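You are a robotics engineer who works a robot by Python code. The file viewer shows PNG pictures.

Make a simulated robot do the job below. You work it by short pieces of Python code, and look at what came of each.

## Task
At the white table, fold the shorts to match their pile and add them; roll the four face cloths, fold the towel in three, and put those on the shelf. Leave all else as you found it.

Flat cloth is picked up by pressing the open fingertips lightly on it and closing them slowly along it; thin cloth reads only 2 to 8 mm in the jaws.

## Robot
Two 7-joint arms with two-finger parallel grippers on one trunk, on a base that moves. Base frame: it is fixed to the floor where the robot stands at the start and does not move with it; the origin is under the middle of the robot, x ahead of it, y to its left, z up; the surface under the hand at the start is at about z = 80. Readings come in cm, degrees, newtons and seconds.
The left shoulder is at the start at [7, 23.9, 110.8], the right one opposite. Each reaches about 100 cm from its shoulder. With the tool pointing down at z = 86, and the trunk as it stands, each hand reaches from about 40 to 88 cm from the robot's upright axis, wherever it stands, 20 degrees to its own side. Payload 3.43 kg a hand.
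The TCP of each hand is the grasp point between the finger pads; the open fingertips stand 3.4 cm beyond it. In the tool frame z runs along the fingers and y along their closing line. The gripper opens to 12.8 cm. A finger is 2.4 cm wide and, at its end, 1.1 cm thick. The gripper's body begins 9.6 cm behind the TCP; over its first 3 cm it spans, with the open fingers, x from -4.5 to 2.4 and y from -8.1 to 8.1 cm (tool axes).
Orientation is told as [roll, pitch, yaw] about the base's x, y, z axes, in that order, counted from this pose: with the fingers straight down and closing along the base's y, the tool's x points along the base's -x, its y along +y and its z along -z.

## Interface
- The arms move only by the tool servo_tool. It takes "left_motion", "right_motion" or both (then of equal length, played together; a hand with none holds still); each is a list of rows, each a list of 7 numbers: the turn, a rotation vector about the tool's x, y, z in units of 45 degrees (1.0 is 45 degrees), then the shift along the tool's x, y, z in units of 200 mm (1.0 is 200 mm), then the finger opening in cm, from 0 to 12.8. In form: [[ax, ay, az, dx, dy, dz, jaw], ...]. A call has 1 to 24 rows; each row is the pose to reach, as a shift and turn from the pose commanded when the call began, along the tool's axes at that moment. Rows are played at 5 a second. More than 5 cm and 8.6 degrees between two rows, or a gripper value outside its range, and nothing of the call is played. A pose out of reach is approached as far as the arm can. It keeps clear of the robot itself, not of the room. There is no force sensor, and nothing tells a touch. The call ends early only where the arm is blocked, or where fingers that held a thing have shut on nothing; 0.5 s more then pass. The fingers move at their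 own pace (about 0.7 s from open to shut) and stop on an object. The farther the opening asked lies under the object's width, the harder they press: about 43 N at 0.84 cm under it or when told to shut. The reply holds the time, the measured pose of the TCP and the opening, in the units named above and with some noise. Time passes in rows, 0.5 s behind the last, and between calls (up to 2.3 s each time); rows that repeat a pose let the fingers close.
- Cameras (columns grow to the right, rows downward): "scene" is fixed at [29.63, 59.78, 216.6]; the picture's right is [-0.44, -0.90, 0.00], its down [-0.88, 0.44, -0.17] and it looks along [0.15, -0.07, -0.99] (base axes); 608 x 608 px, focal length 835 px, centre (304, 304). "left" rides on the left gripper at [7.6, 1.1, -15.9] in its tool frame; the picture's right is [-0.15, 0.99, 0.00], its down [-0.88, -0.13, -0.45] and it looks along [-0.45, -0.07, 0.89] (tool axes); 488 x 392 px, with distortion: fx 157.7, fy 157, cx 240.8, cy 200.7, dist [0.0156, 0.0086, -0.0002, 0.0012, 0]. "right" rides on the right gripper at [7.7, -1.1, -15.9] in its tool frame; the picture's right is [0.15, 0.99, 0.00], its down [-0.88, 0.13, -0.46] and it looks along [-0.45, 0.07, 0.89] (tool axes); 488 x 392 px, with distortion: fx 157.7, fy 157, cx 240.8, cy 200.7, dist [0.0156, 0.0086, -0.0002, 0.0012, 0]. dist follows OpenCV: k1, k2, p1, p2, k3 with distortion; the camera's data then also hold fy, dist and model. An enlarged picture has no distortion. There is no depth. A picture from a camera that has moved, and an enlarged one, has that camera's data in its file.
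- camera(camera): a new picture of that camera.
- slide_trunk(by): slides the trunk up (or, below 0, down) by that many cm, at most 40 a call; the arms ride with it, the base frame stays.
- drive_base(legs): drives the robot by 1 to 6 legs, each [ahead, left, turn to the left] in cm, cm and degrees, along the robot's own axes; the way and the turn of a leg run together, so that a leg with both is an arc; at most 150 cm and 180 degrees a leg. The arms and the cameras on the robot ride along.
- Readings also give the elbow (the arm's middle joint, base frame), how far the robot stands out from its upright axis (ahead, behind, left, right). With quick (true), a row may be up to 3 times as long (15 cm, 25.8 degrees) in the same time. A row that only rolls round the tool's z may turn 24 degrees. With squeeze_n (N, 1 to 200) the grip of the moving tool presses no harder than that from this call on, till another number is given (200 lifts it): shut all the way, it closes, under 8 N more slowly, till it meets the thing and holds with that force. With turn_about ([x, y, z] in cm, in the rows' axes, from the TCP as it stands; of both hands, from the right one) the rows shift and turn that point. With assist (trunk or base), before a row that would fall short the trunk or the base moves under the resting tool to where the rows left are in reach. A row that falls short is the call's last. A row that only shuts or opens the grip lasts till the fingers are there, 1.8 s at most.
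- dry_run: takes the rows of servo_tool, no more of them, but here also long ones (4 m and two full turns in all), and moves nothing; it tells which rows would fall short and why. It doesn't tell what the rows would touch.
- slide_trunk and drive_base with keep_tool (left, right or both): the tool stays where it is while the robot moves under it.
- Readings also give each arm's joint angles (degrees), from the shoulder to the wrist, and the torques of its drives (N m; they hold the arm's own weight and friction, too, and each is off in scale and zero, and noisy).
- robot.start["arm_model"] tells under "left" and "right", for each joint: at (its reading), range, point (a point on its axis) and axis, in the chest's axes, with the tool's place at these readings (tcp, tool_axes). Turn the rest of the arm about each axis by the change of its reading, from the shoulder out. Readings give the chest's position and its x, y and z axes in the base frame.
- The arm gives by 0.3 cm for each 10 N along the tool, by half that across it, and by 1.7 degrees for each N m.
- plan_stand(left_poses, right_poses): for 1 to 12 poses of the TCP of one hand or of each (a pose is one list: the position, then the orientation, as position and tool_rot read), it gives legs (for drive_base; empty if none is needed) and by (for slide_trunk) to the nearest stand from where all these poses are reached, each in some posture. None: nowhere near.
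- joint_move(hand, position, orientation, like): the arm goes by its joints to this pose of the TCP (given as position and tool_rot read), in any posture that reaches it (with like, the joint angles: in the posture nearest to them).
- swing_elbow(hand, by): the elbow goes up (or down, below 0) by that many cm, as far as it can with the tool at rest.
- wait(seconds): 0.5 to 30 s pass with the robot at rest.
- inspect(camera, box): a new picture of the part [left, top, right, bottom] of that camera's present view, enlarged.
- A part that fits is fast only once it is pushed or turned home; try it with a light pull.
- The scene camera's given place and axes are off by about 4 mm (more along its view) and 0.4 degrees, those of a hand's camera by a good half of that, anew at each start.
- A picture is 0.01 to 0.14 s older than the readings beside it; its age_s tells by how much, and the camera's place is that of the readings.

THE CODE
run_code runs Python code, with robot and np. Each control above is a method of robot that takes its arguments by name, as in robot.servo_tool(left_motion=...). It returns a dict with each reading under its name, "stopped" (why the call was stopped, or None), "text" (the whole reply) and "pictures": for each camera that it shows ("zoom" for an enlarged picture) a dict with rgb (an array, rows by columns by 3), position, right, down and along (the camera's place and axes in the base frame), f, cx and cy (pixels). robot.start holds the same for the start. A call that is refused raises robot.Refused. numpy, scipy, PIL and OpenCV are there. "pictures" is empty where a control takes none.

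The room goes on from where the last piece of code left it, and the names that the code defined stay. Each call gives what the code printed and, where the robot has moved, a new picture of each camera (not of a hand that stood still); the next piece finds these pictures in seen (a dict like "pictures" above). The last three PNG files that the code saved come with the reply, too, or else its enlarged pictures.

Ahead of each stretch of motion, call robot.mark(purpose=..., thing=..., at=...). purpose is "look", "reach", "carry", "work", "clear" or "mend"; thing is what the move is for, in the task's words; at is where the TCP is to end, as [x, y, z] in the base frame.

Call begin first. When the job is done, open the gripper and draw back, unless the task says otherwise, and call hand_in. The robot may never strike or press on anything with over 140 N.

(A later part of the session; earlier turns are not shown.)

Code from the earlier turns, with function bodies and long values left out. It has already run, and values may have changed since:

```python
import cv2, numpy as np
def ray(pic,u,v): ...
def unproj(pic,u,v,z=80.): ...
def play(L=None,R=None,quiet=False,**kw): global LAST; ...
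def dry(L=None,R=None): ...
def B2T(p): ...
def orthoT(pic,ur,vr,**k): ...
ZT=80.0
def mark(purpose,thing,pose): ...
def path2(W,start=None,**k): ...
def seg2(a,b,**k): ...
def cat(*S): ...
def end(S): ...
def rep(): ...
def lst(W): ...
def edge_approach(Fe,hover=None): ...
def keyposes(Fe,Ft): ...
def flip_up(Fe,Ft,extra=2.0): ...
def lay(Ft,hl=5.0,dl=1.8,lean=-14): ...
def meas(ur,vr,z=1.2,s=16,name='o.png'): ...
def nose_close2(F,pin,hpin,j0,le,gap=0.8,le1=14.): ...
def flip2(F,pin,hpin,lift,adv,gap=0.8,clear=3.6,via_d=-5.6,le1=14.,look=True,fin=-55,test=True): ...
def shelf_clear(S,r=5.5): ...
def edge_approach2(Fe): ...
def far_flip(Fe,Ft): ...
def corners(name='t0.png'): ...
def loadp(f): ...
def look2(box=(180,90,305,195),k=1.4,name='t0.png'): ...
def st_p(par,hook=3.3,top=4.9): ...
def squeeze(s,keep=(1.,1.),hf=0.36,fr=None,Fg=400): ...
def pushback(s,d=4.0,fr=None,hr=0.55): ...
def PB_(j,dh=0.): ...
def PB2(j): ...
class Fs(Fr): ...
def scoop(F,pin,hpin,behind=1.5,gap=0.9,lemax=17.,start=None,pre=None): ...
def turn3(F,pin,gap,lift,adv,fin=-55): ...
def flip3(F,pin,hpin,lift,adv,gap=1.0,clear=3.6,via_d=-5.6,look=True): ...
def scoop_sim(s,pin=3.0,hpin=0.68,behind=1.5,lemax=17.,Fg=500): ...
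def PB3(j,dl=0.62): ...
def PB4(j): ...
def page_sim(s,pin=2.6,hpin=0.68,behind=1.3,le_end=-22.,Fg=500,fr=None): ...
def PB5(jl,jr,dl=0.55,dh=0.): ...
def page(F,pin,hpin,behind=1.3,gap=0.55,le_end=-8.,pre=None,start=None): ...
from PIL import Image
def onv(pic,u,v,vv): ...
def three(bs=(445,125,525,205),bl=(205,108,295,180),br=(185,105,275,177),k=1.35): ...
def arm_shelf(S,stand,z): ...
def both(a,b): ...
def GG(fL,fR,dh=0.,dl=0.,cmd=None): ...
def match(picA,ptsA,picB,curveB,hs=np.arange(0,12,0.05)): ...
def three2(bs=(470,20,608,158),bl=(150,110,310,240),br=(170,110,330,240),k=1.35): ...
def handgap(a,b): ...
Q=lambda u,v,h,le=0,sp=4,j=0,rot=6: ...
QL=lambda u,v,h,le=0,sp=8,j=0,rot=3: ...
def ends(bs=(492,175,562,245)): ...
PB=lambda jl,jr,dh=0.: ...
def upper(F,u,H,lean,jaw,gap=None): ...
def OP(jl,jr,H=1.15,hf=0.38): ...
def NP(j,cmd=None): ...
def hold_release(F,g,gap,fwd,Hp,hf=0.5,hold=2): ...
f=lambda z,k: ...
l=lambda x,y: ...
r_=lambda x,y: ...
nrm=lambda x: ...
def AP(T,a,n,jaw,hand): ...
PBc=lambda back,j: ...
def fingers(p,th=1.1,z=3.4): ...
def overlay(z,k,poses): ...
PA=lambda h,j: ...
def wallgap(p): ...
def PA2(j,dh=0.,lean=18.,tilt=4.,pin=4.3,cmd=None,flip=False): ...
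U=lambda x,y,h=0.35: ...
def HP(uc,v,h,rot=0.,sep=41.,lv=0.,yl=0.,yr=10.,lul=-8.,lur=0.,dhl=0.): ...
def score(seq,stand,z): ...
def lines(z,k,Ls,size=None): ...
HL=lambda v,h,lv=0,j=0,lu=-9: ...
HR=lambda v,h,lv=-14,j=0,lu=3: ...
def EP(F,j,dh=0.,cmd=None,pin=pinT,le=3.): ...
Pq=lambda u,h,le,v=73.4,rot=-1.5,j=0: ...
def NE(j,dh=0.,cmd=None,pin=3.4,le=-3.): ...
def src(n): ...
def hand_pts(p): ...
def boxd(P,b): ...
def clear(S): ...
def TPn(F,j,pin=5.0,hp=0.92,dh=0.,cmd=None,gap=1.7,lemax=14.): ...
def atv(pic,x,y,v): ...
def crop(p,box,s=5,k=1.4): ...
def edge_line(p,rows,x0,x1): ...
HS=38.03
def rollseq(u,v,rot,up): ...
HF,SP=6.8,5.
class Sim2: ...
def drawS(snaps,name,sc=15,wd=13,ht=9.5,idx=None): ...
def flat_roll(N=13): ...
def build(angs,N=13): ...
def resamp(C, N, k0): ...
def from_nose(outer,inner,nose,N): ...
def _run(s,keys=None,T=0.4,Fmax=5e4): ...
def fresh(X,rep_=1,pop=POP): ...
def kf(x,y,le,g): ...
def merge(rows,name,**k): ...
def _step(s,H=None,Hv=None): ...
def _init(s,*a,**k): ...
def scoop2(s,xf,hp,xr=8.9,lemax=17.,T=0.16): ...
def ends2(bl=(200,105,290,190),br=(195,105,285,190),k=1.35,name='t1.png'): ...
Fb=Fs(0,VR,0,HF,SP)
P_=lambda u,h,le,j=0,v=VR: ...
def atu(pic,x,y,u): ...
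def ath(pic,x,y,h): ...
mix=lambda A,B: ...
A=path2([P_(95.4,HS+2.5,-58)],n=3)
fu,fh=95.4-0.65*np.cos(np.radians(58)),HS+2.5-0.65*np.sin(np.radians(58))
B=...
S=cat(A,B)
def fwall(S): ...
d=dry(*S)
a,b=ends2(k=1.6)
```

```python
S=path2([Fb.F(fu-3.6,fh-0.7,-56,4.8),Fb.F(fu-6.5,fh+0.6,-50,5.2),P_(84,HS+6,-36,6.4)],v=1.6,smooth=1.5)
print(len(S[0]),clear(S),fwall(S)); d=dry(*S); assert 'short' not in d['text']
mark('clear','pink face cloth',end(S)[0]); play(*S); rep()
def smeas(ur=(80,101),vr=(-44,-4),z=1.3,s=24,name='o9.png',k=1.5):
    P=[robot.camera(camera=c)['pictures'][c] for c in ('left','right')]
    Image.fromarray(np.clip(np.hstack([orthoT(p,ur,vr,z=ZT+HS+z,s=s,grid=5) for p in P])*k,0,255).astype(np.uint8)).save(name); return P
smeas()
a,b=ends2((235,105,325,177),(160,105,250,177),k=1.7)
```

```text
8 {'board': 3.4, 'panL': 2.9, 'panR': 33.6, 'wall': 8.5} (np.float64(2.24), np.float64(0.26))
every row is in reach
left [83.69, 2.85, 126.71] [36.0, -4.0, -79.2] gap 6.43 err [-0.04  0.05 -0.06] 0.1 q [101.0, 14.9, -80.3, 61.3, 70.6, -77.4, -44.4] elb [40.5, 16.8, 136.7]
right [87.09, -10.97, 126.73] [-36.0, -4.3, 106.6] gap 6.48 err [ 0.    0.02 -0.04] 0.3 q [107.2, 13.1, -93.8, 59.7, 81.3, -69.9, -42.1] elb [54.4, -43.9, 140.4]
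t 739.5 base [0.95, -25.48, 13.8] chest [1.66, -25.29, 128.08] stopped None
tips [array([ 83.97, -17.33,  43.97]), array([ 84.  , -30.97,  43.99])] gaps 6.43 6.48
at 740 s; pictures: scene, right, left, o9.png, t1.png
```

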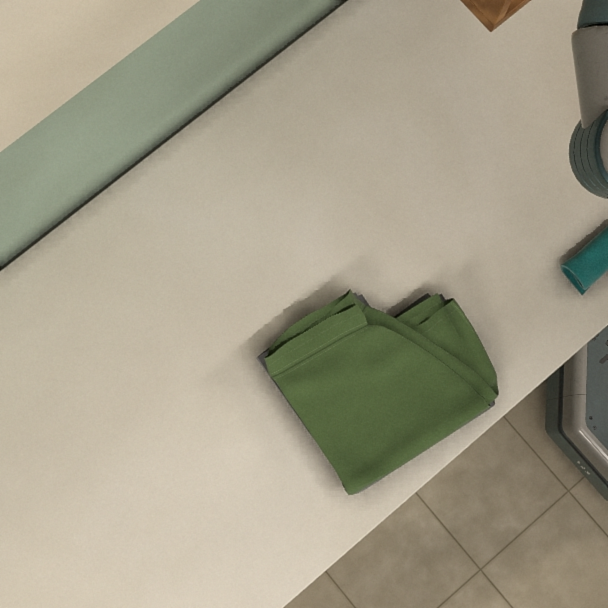

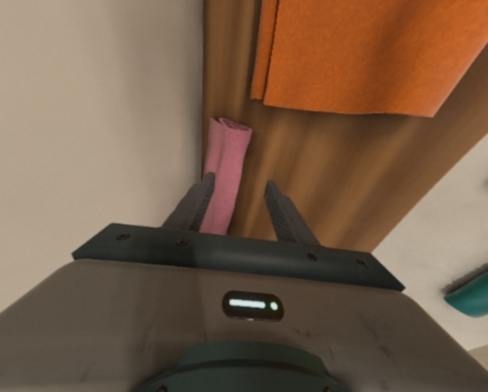

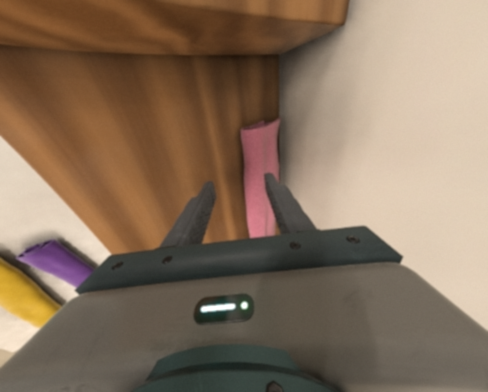

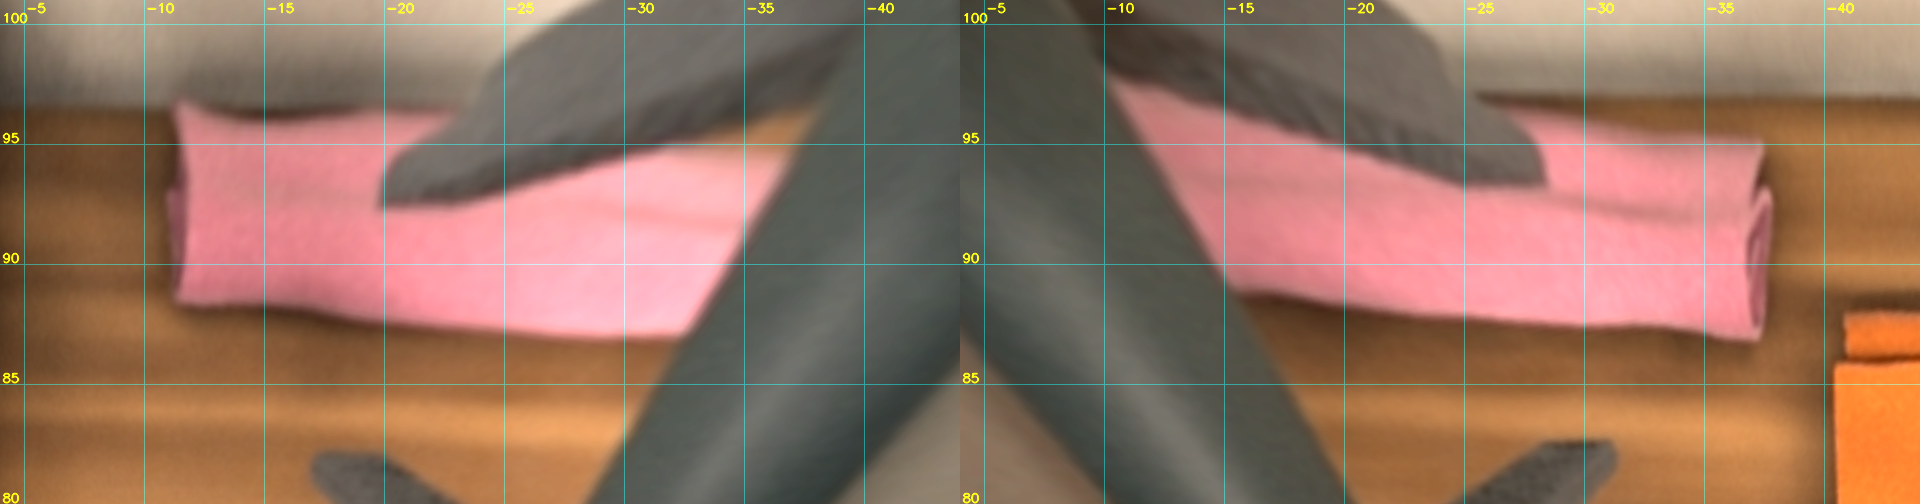

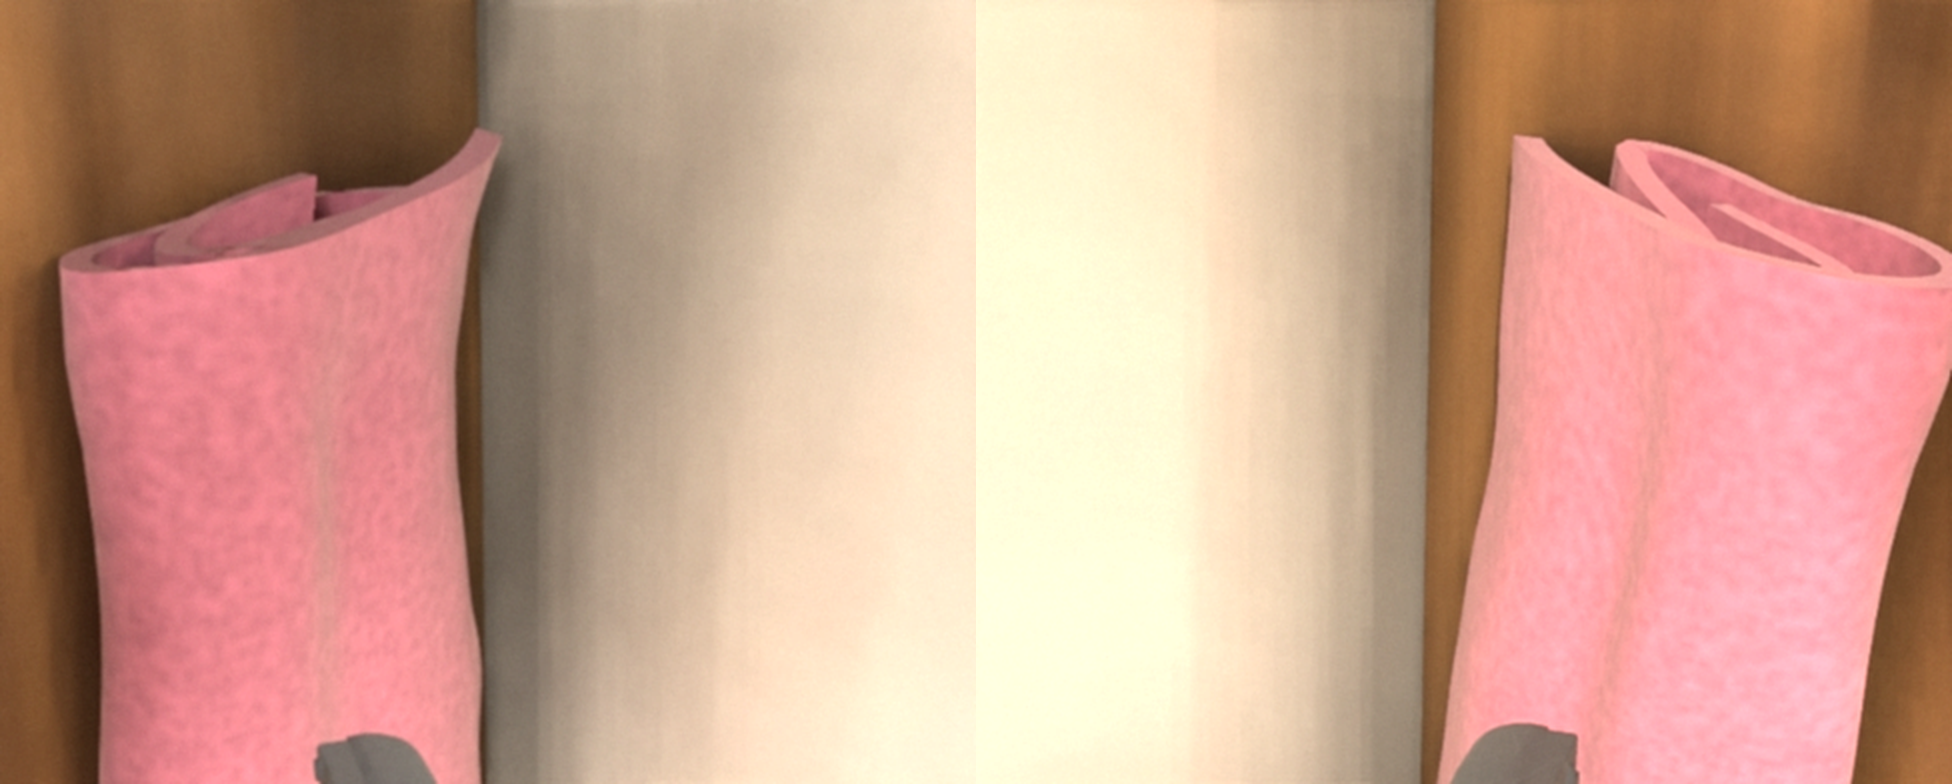

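```python
A=path2([P_(83.6,HS+3.4,-44,2.0),P_(84.6,HS+1.3,-50,0)],n=5,smooth=0.8)
B=path2([P_(86,HS+1.05,-50,0),P_(92.4,HS+1.05,-50,0)],start=end(A),v=1.0,smooth=0.5)
S=cat(A,B)
print(len(S[0]),clear(S),fwall(S)); d=dry(*S); assert 'short' not in d['text']
mark('mend','pink face cloth',end(S)[0]); play(*S); rep()
a,b=ends2((205,105,295,190),(190,105,280,190),k=1.7)
```

```text
14 {'board': 3.0, 'panL': 2.8, 'panR': 33.6, 'wall': 10.3} (np.float64(4.91), np.float64(0.14))
every row is in reach
left [91.28, 4.73, 121.17] [50.1, -3.2, -80.1] gap 0.02 err [-0.02  0.09 -0.09] 0.0 q [94.3, 12.8, -83.6, 55.1, 56.9, -58.5, -42.5] elb [41.8, 15.5, 131.9]
right [94.61, -9.08, 121.17] [-50.1, -3.1, 107.5] gap 0.0 err [-0.05  0.07 -0.09] 0.1 q [100.1, 10.4, -97.6, 53.5, 66.5, -52.4, -38.2] elb [55.4, -41.7, 135.3]
t 742.8 base [0.95, -25.48, 13.8] chest [1.67, -25.29, 128.26] stopped None
tips [array([ 92.4 , -17.31,  38.99]), array([ 92.37, -30.93,  38.99])] gaps 0.02 0.0
at 743 s; pictures: scene, right, left, t1.png
```

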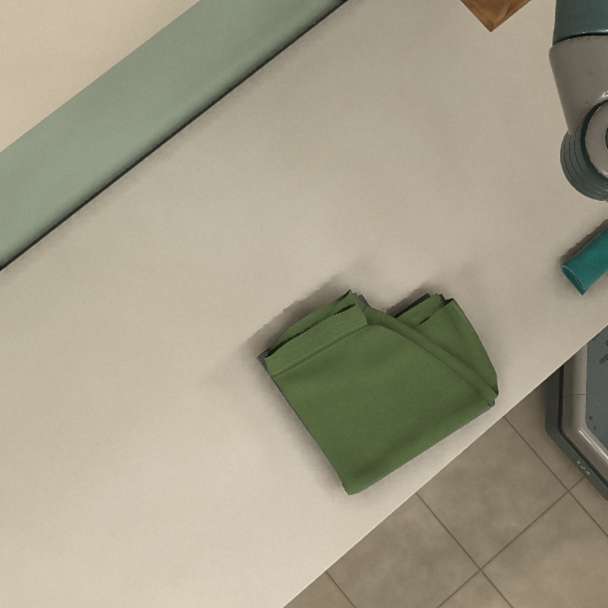

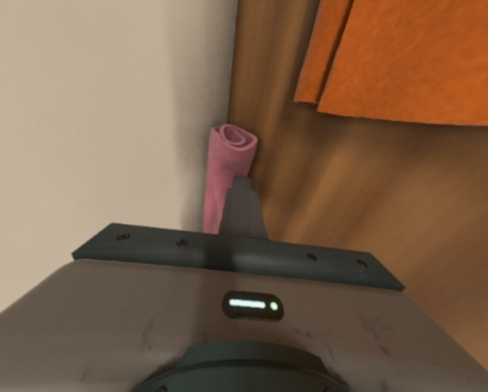

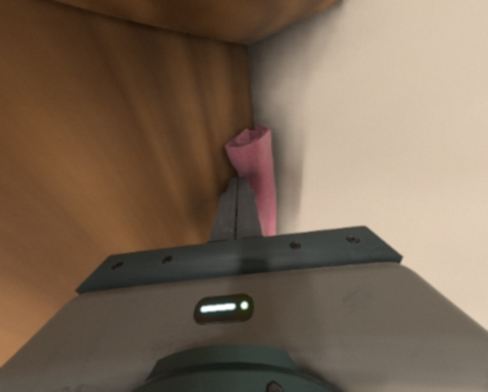

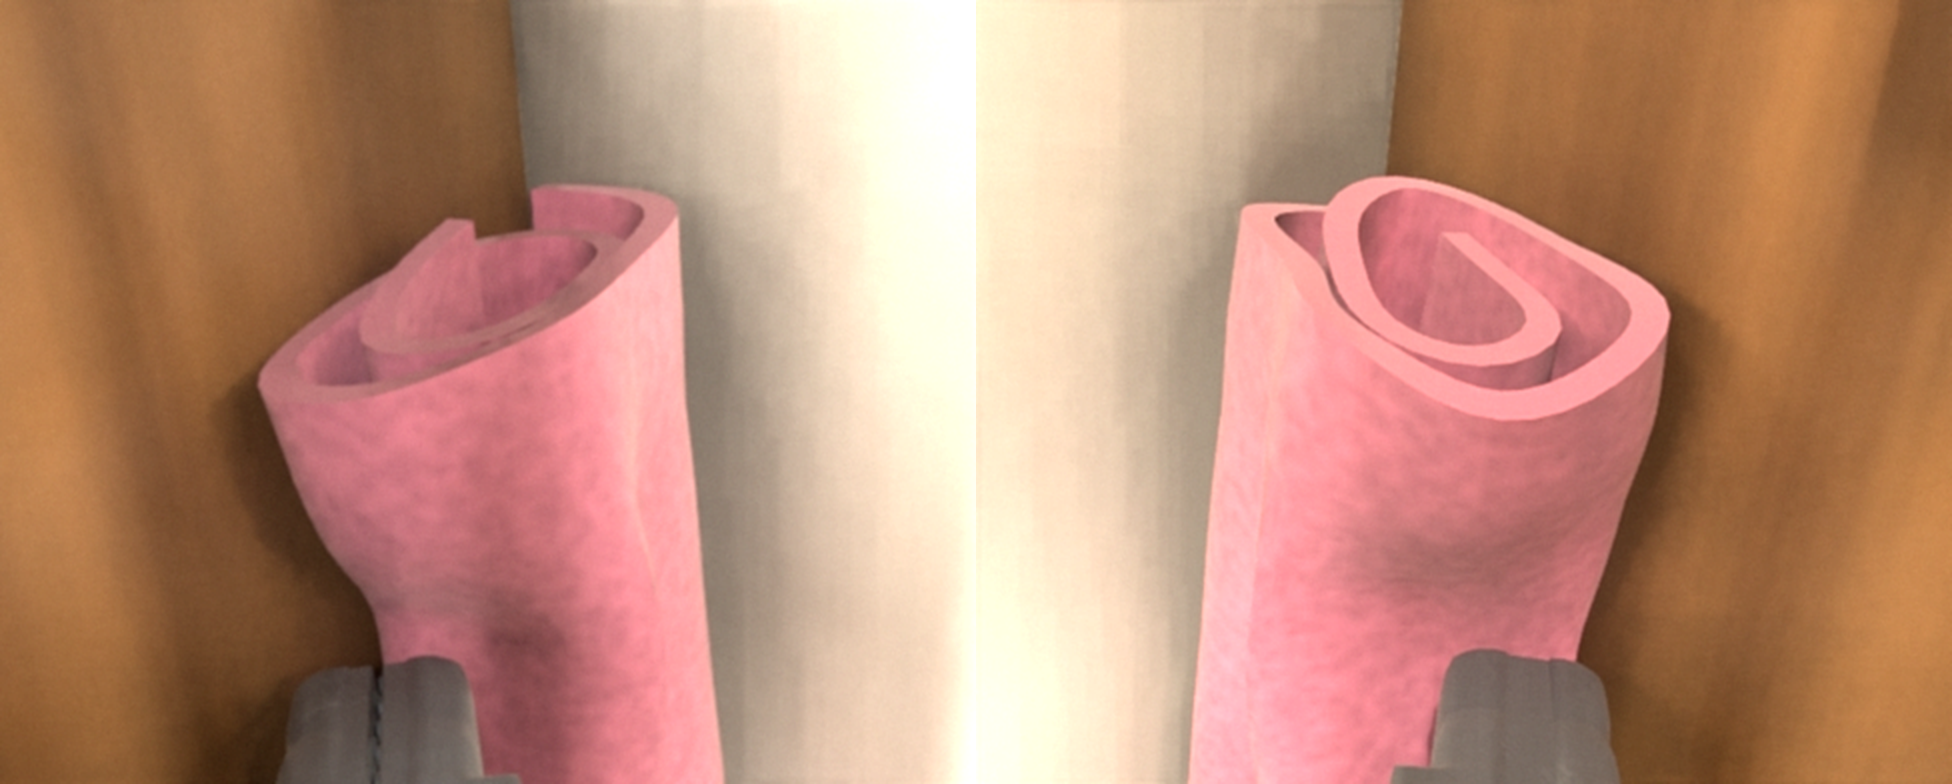

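```python
S=path2([P_(90.6,HS+2.2,-50,0),P_(87,HS+4.6,-45,1.5),P_(82,HS+7,-34,5.0)],v=2.0,smooth=1.5)
print(len(S[0]),clear(S),fwall(S)); d=dry(*S); assert 'short' not in d['text']
mark('clear','pink face cloth',end(S)[0]); play(*S); rep()
smeas(z=1.0)
a,b=ends2((235,105,315,169),(170,105,250,169),k=1.7)
```

```text
7 {'board': 3.8, 'panL': 3.2, 'panR': 33.7, 'wall': 11.5} (np.float64(6.2), np.float64(0.97))
every row is in reach
left [81.83, 2.36, 127.76] [34.1, -4.0, -79.0] gap 5.01 err [-0.05  0.01 -0.08] 0.2 q [102.2, 15.8, -80.1, 64.0, 72.6, -80.4, -42.9] elb [40.0, 17.4, 137.6]
right [85.17, -11.39, 127.81] [-34.0, -4.3, 106.4] gap 5.06 err [-0.07  0.05 -0.03] 0.2 q [109.2, 14.0, -94.7, 62.4, 84.1, -72.1, -40.7] elb [54.1, -44.7, 141.8]
t 744.8 base [0.95, -25.48, 13.8] chest [1.65, -25.3, 128.09] stopped None
tips [array([ 81.96, -17.36,  44.95]), array([ 81.94, -30.93,  45.  ])] gaps 5.01 5.06
at 745 s; pictures: scene, right, left, o9.png, t1.png
```

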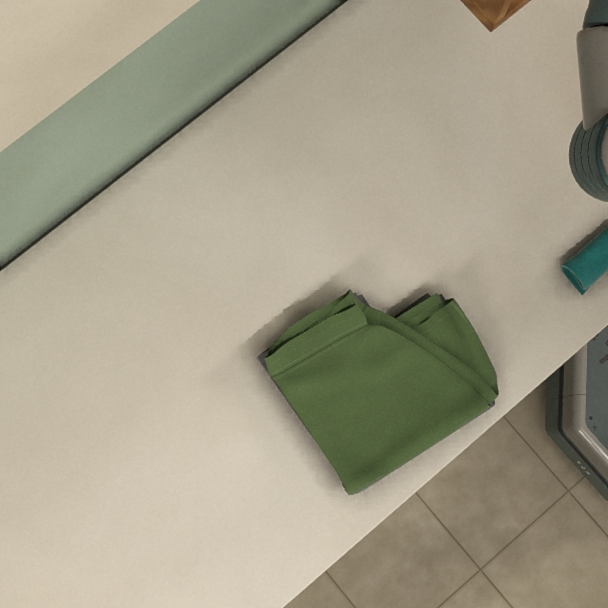

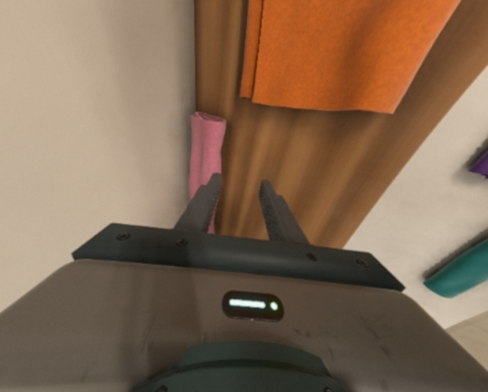

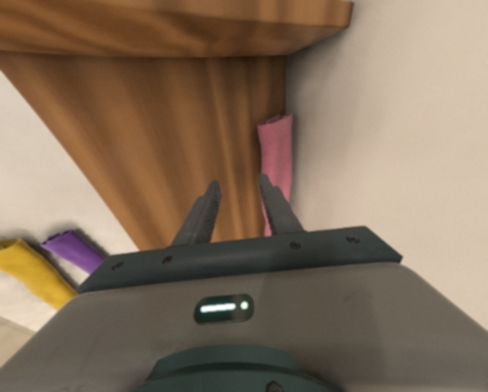

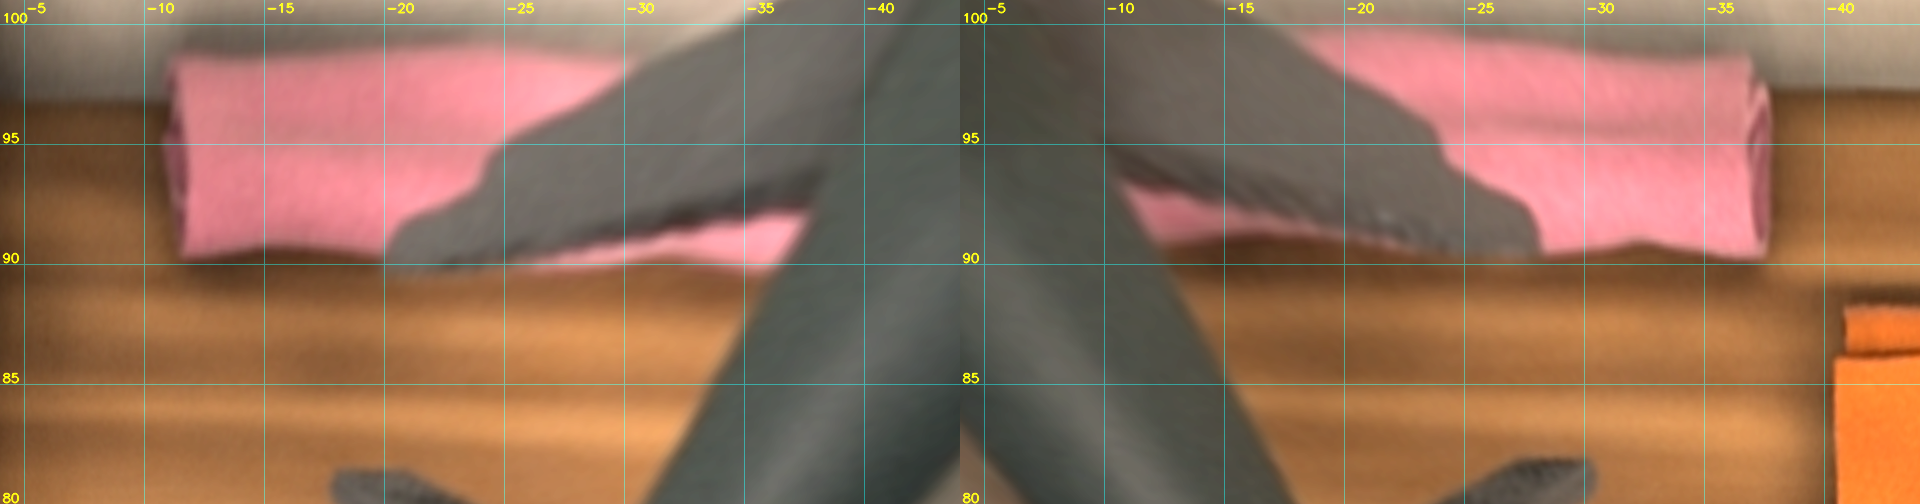

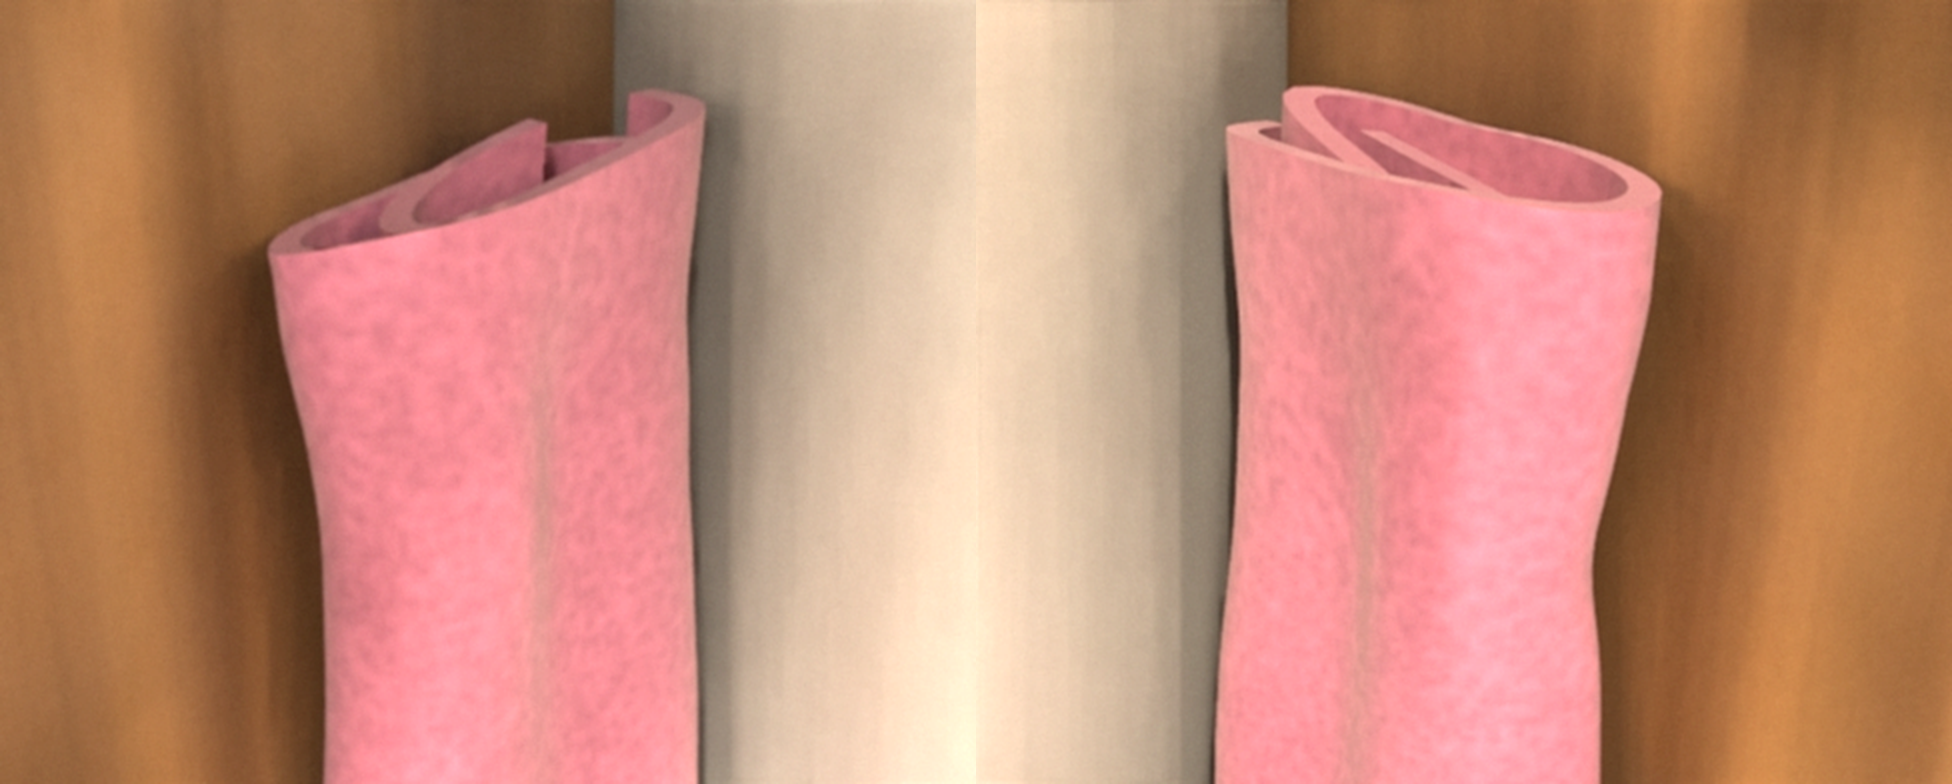

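```python
Fy=Fs(40.3,-43.3,-4,HF,SP)
S=path2([P_(70,HS+8,-24,6.),P_(56,42,-14,6.,v=-28),Fs(46,-37,-2,HF,SP).P(0,22,0,6.),Fy.F(-4.3,5.5,6,6.)],v=4.2,smooth=5)
print(len(S[0]),clear(S)); d=dry(*S); assert 'short' not in d['text']
mark('reach','yellow face cloth',end(S)[0]); play(*S); rep()
meas((28,58),(-63,-25),z=1.2,s=22,name='o8.png')
a,b=ends2((190,105,290,185),(195,105,295,185),k=1.3)
```

```text
18 {'board': 11.1, 'panL': 11.6, 'panR': 27.1, 'wall': 19.3}
every row is in reach
left [47.29, -25.71, 88.49] [-5.8, -4.8, -79.8] gap 5.9 err [ 0.03 -0.01 -0.06] 0.3 q [72.0, 5.2, -94.5, 100.5, 76.6, -82.3, 2.3] elb [41.6, 9.6, 114.7]
right [49.72, -39.6, 88.46] [5.9, -5.0, 99.2] gap 5.95 err [ 0.07  0.09 -0.09] 0.1 q [83.0, 54.0, -110.1, 124.4, 78.3, -68.0, -14.1] elb [47.7, -72.6, 123.8]
t 749.8 base [0.95, -25.48, 13.8] chest [1.51, -25.54, 128.2] stopped None
tips [array([ 39.5 , -36.44,   5.12]), array([ 38.61, -49.92,   5.09])] gaps 5.9 5.95
at 750 s; pictures: scene, right, left, o8.png, t1.png
```

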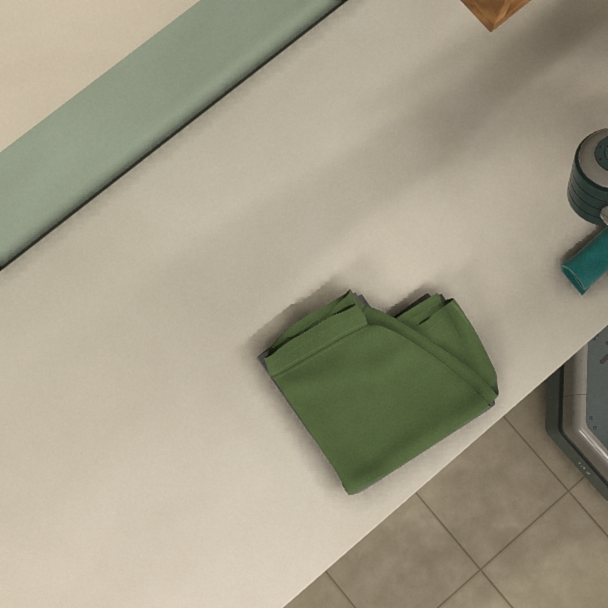

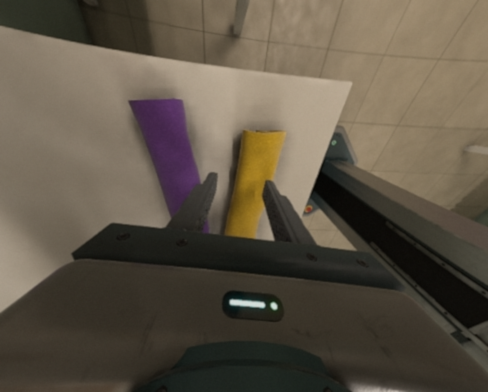

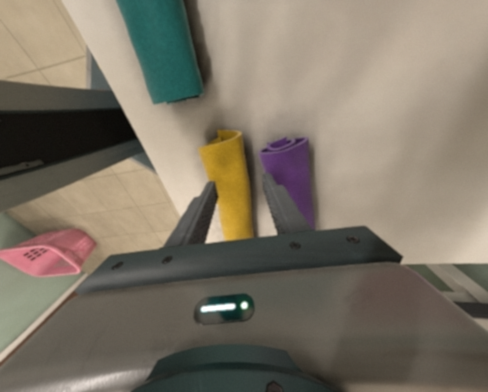

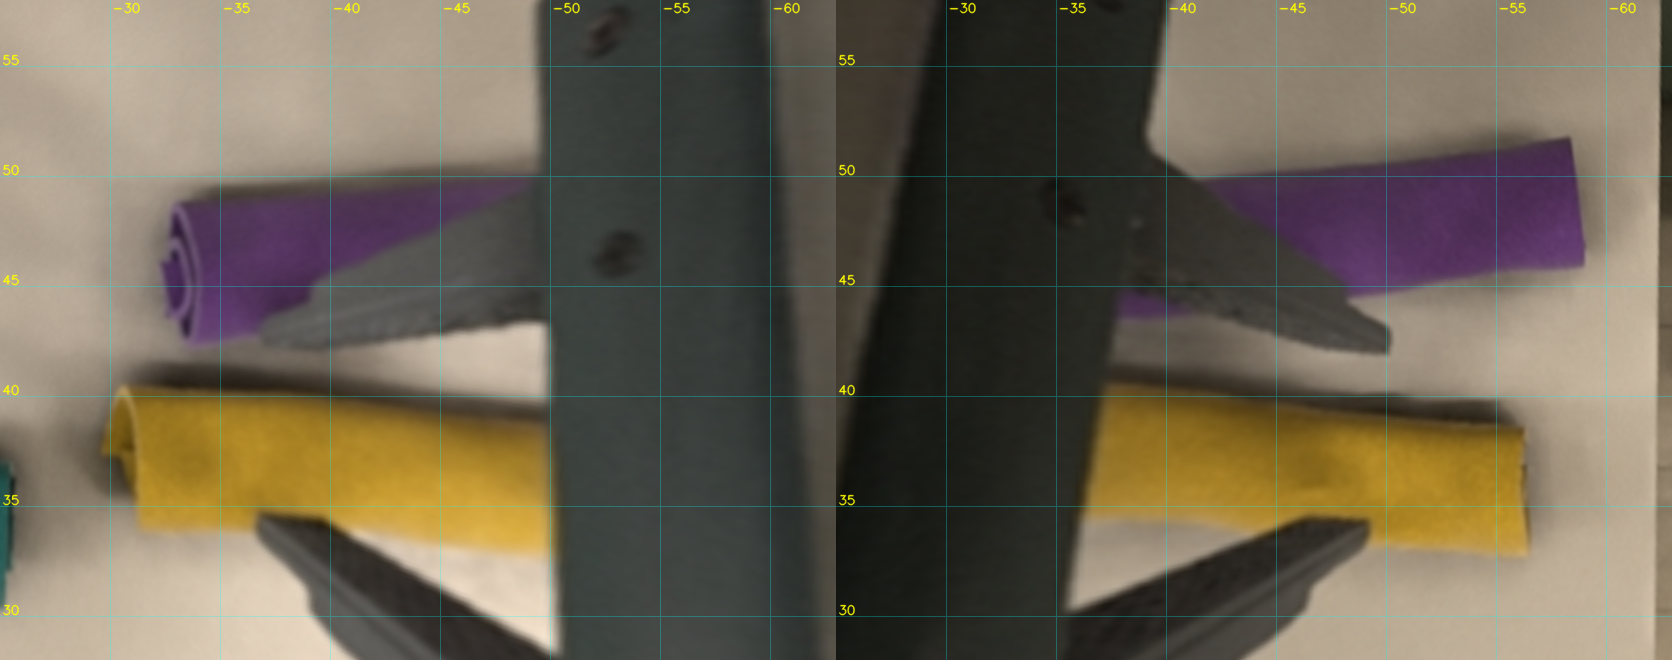

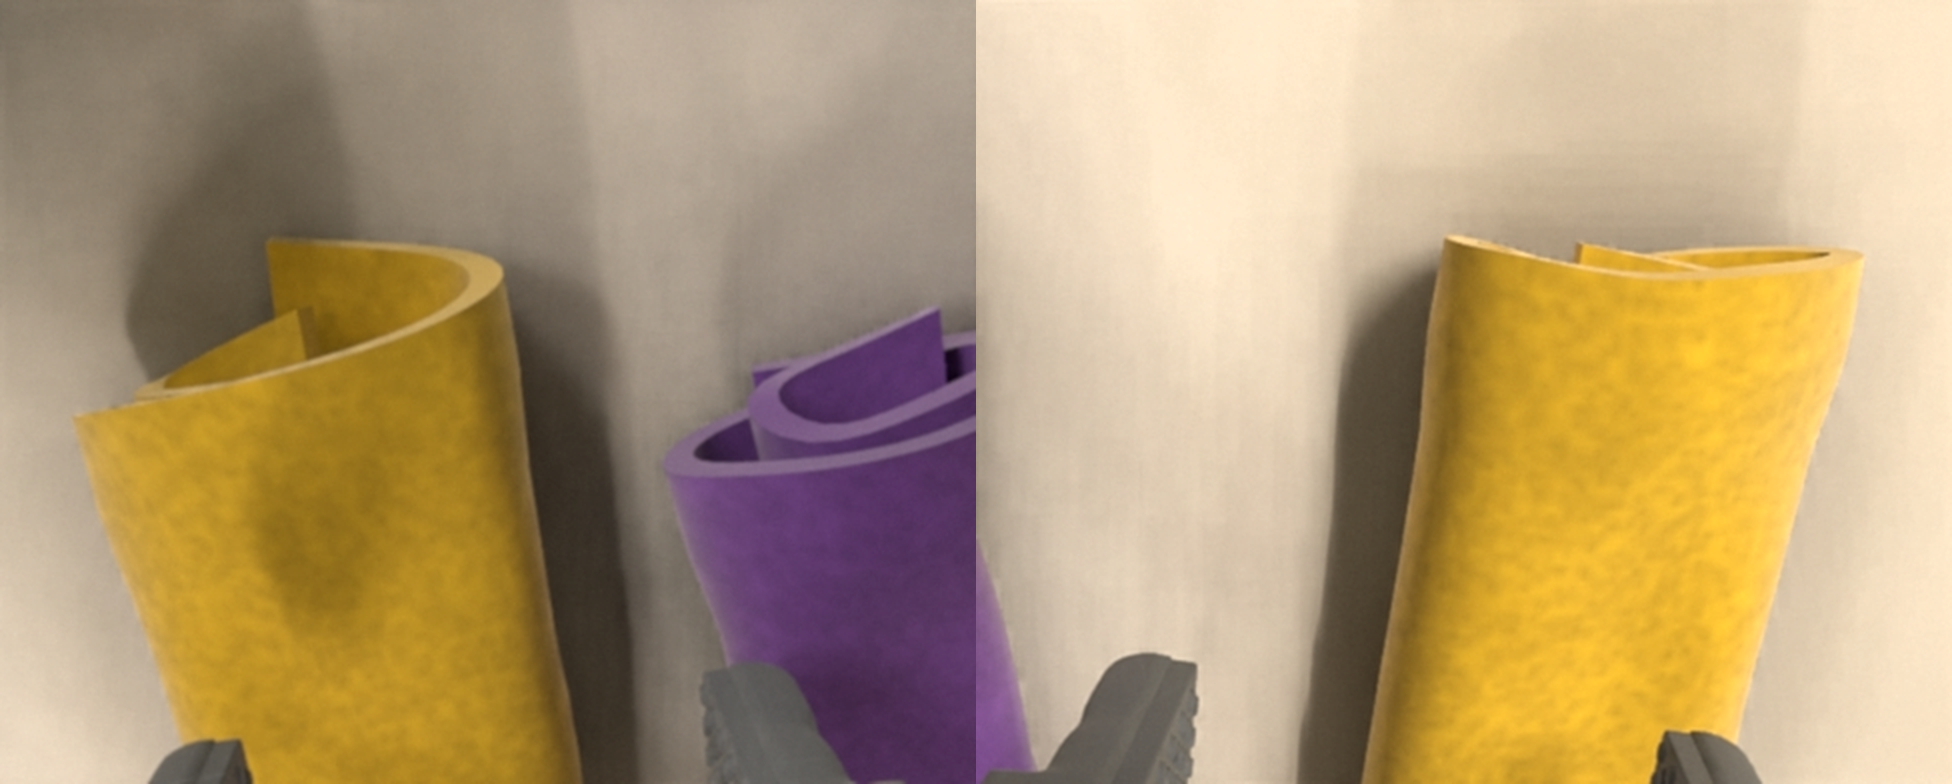

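```python
def grab(F,j0,pre_h=3.0,h=0.2,jend=2.0):
    A=path2([F.P(0,pre_h,1,j0),F.P(0,h+0.6,0,j0)],v=1.3,smooth=0.8); A=cat(A,seg2(end(A),F.P(0,h,0,j0),n=1))
    return cat(A,lst([F.P(0,h,0,j) for j in list(np.arange(j0-0.7,jend,-0.7))+[1.0,0,0]]))
Fy=Fs(36.6,-43.3,-5,HF,SP)
S=grab(Fy,7.3,pre_h=3.8)
print(len(S[0]),handgap(*end(S))); d=dry(*S); assert 'short' not in d['text']
mark('reach','yellow face cloth',end(S)[0]); play(*S,squeeze_n=8); rep()
a,b=ends2(k=1.3)
```

```text
16 6.9
every row is in reach
left [44.81, -26.39, 83.52] [0.1, -5.1, -81.2] gap 1.9 err [ 0.07  0.   -0.07] 0.2 q [67.9, 4.8, -99.8, 104.4, 64.7, -79.8, 8.0] elb [40.5, 9.1, 111.6]
right [46.91, -40.39, 83.55] [0.0, -5.2, 98.9] gap 2.42 err [ 0.03  0.03 -0.04] 0.3 q [75.5, 55.3, -112.2, 128.9, 60.9, -64.9, -4.8] elb [46.3, -73.6, 120.3]
t 762.4 base [0.95, -25.48, 13.8] chest [1.45, -25.56, 128.2] stopped None
tips [array([ 37.27, -36.55,   0.13]), array([ 36.04, -50.04,   0.16])] gaps 1.9 2.42
at 763 s; pictures: scene, right, left, t1.png
```

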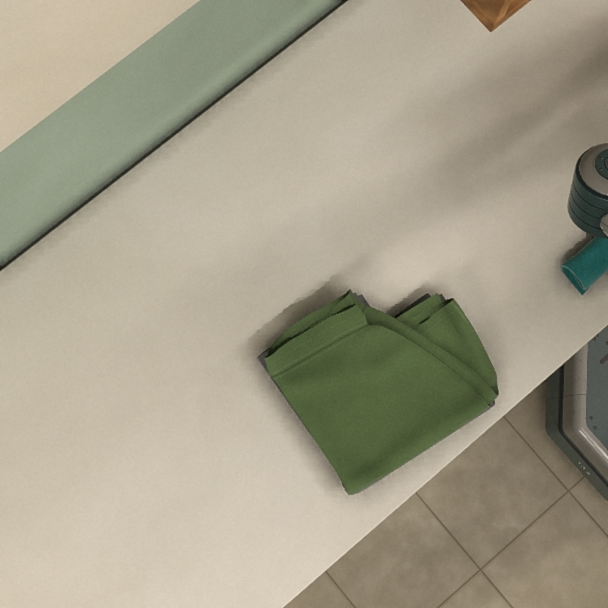

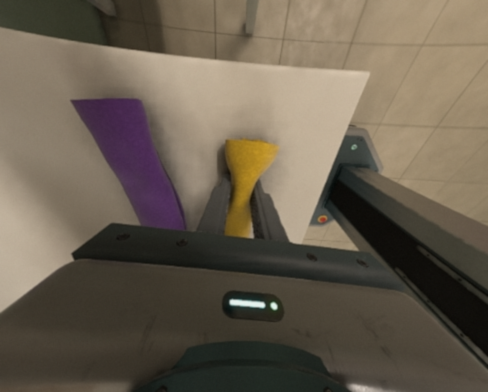

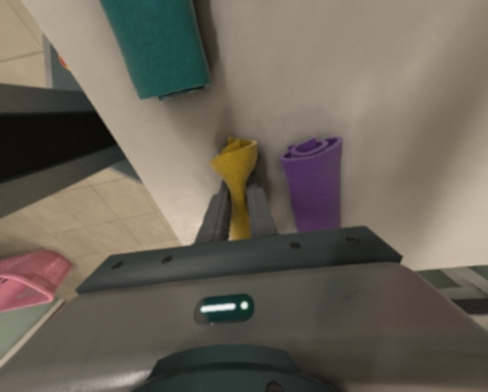

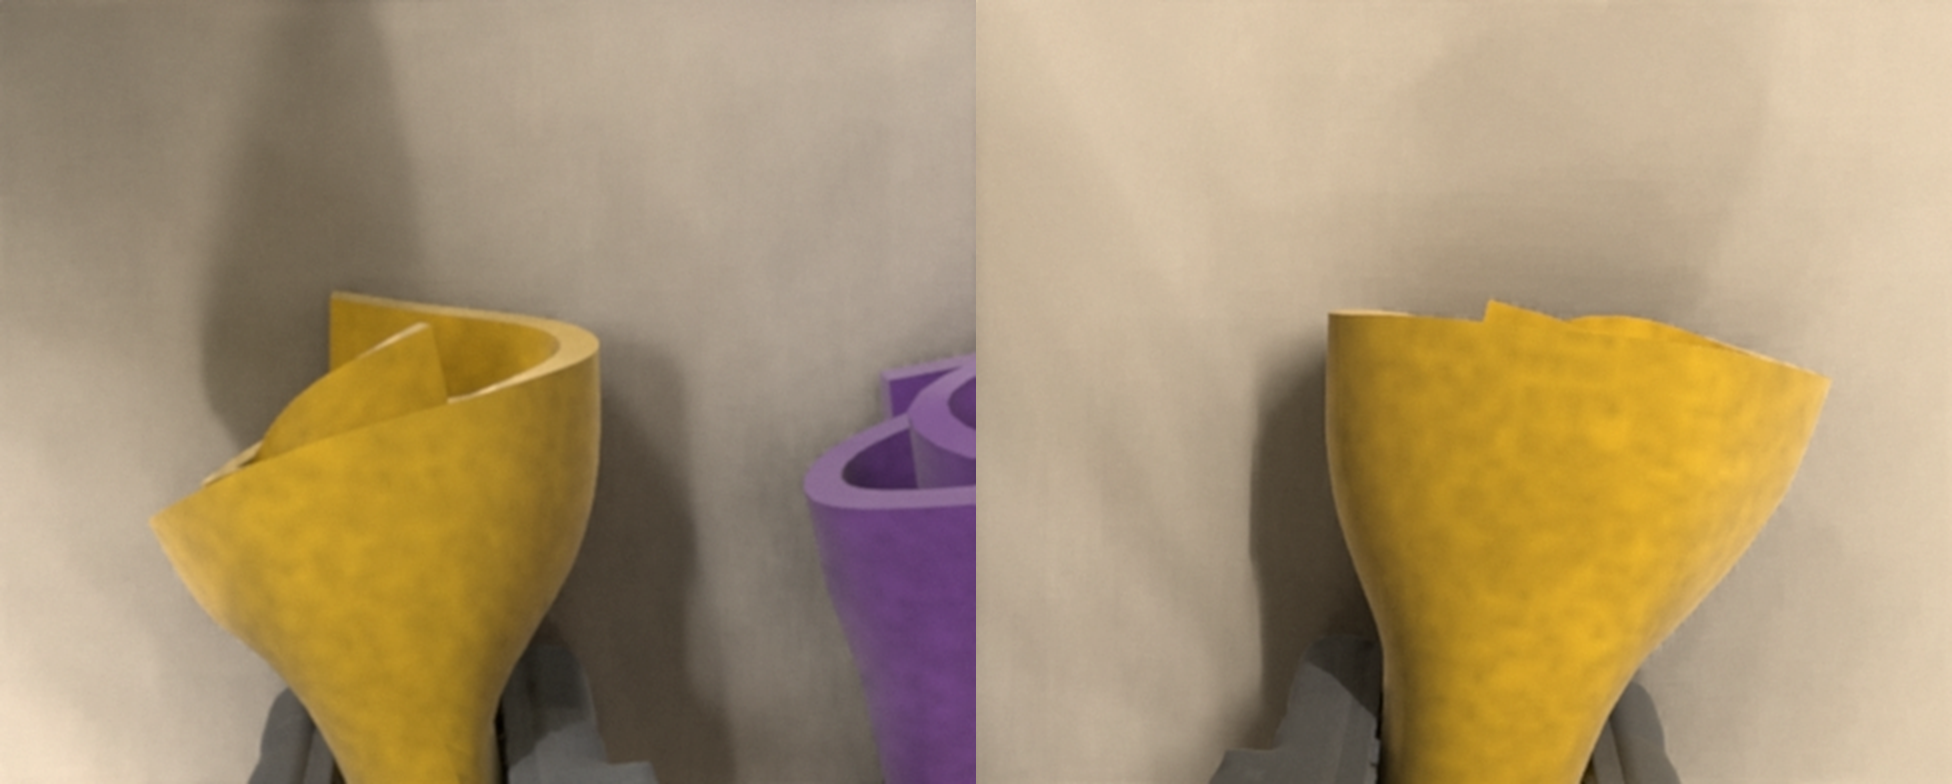

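```python
S=path2([Fs(37.5,-43,-5,HF,SP).P(0,5,0,0),Fs(44,-39,-3.5,HF,SP).P(0,16,-3,0),Fs(53,-30,-1,HF,SP).P(0,33,-7,0),P_(58,HS+1.6,-8),P_(62.5,HS+1.5,-8)],v=3.4,smooth=3)
print(len(S[0]),clear(S)); d=dry(*S); assert 'short' not in d['text']
mark('carry','yellow face cloth',P_(86.5,HS+1.5,-28)[0]); play(*S); rep()
a,b=ends2(k=1.3)
```

```text
18 {'board': 10.2, 'panL': 11.6, 'panR': 28.6, 'wall': 29.4}
every row is in reach
left [64.41, -1.84, 122.78] [8.0, -4.8, -77.0] gap 1.79 err [ 0.1   0.09 -0.1 ] 0.2 q [100.0, 23.0, -77.1, 86.0, 92.8, -99.3, -26.3] elb [37.7, 22.3, 136.0]
right [67.75, -15.62, 122.76] [-8.0, -5.0, 104.5] gap 2.37 err [ 0.08  0.1  -0.12] 0.1 q [109.0, 21.7, -91.7, 84.9, 102.0, -88.6, -26.9] elb [54.1, -50.4, 141.4]
t 767.6 base [0.95, -25.48, 13.8] chest [1.58, -25.33, 128.16] stopped None
tips [array([ 62.61, -17.32,  39.42]), array([ 62.6 , -30.91,  39.41])] gaps 1.79 2.37
at 768 s; pictures: scene, right, left, t1.png
```

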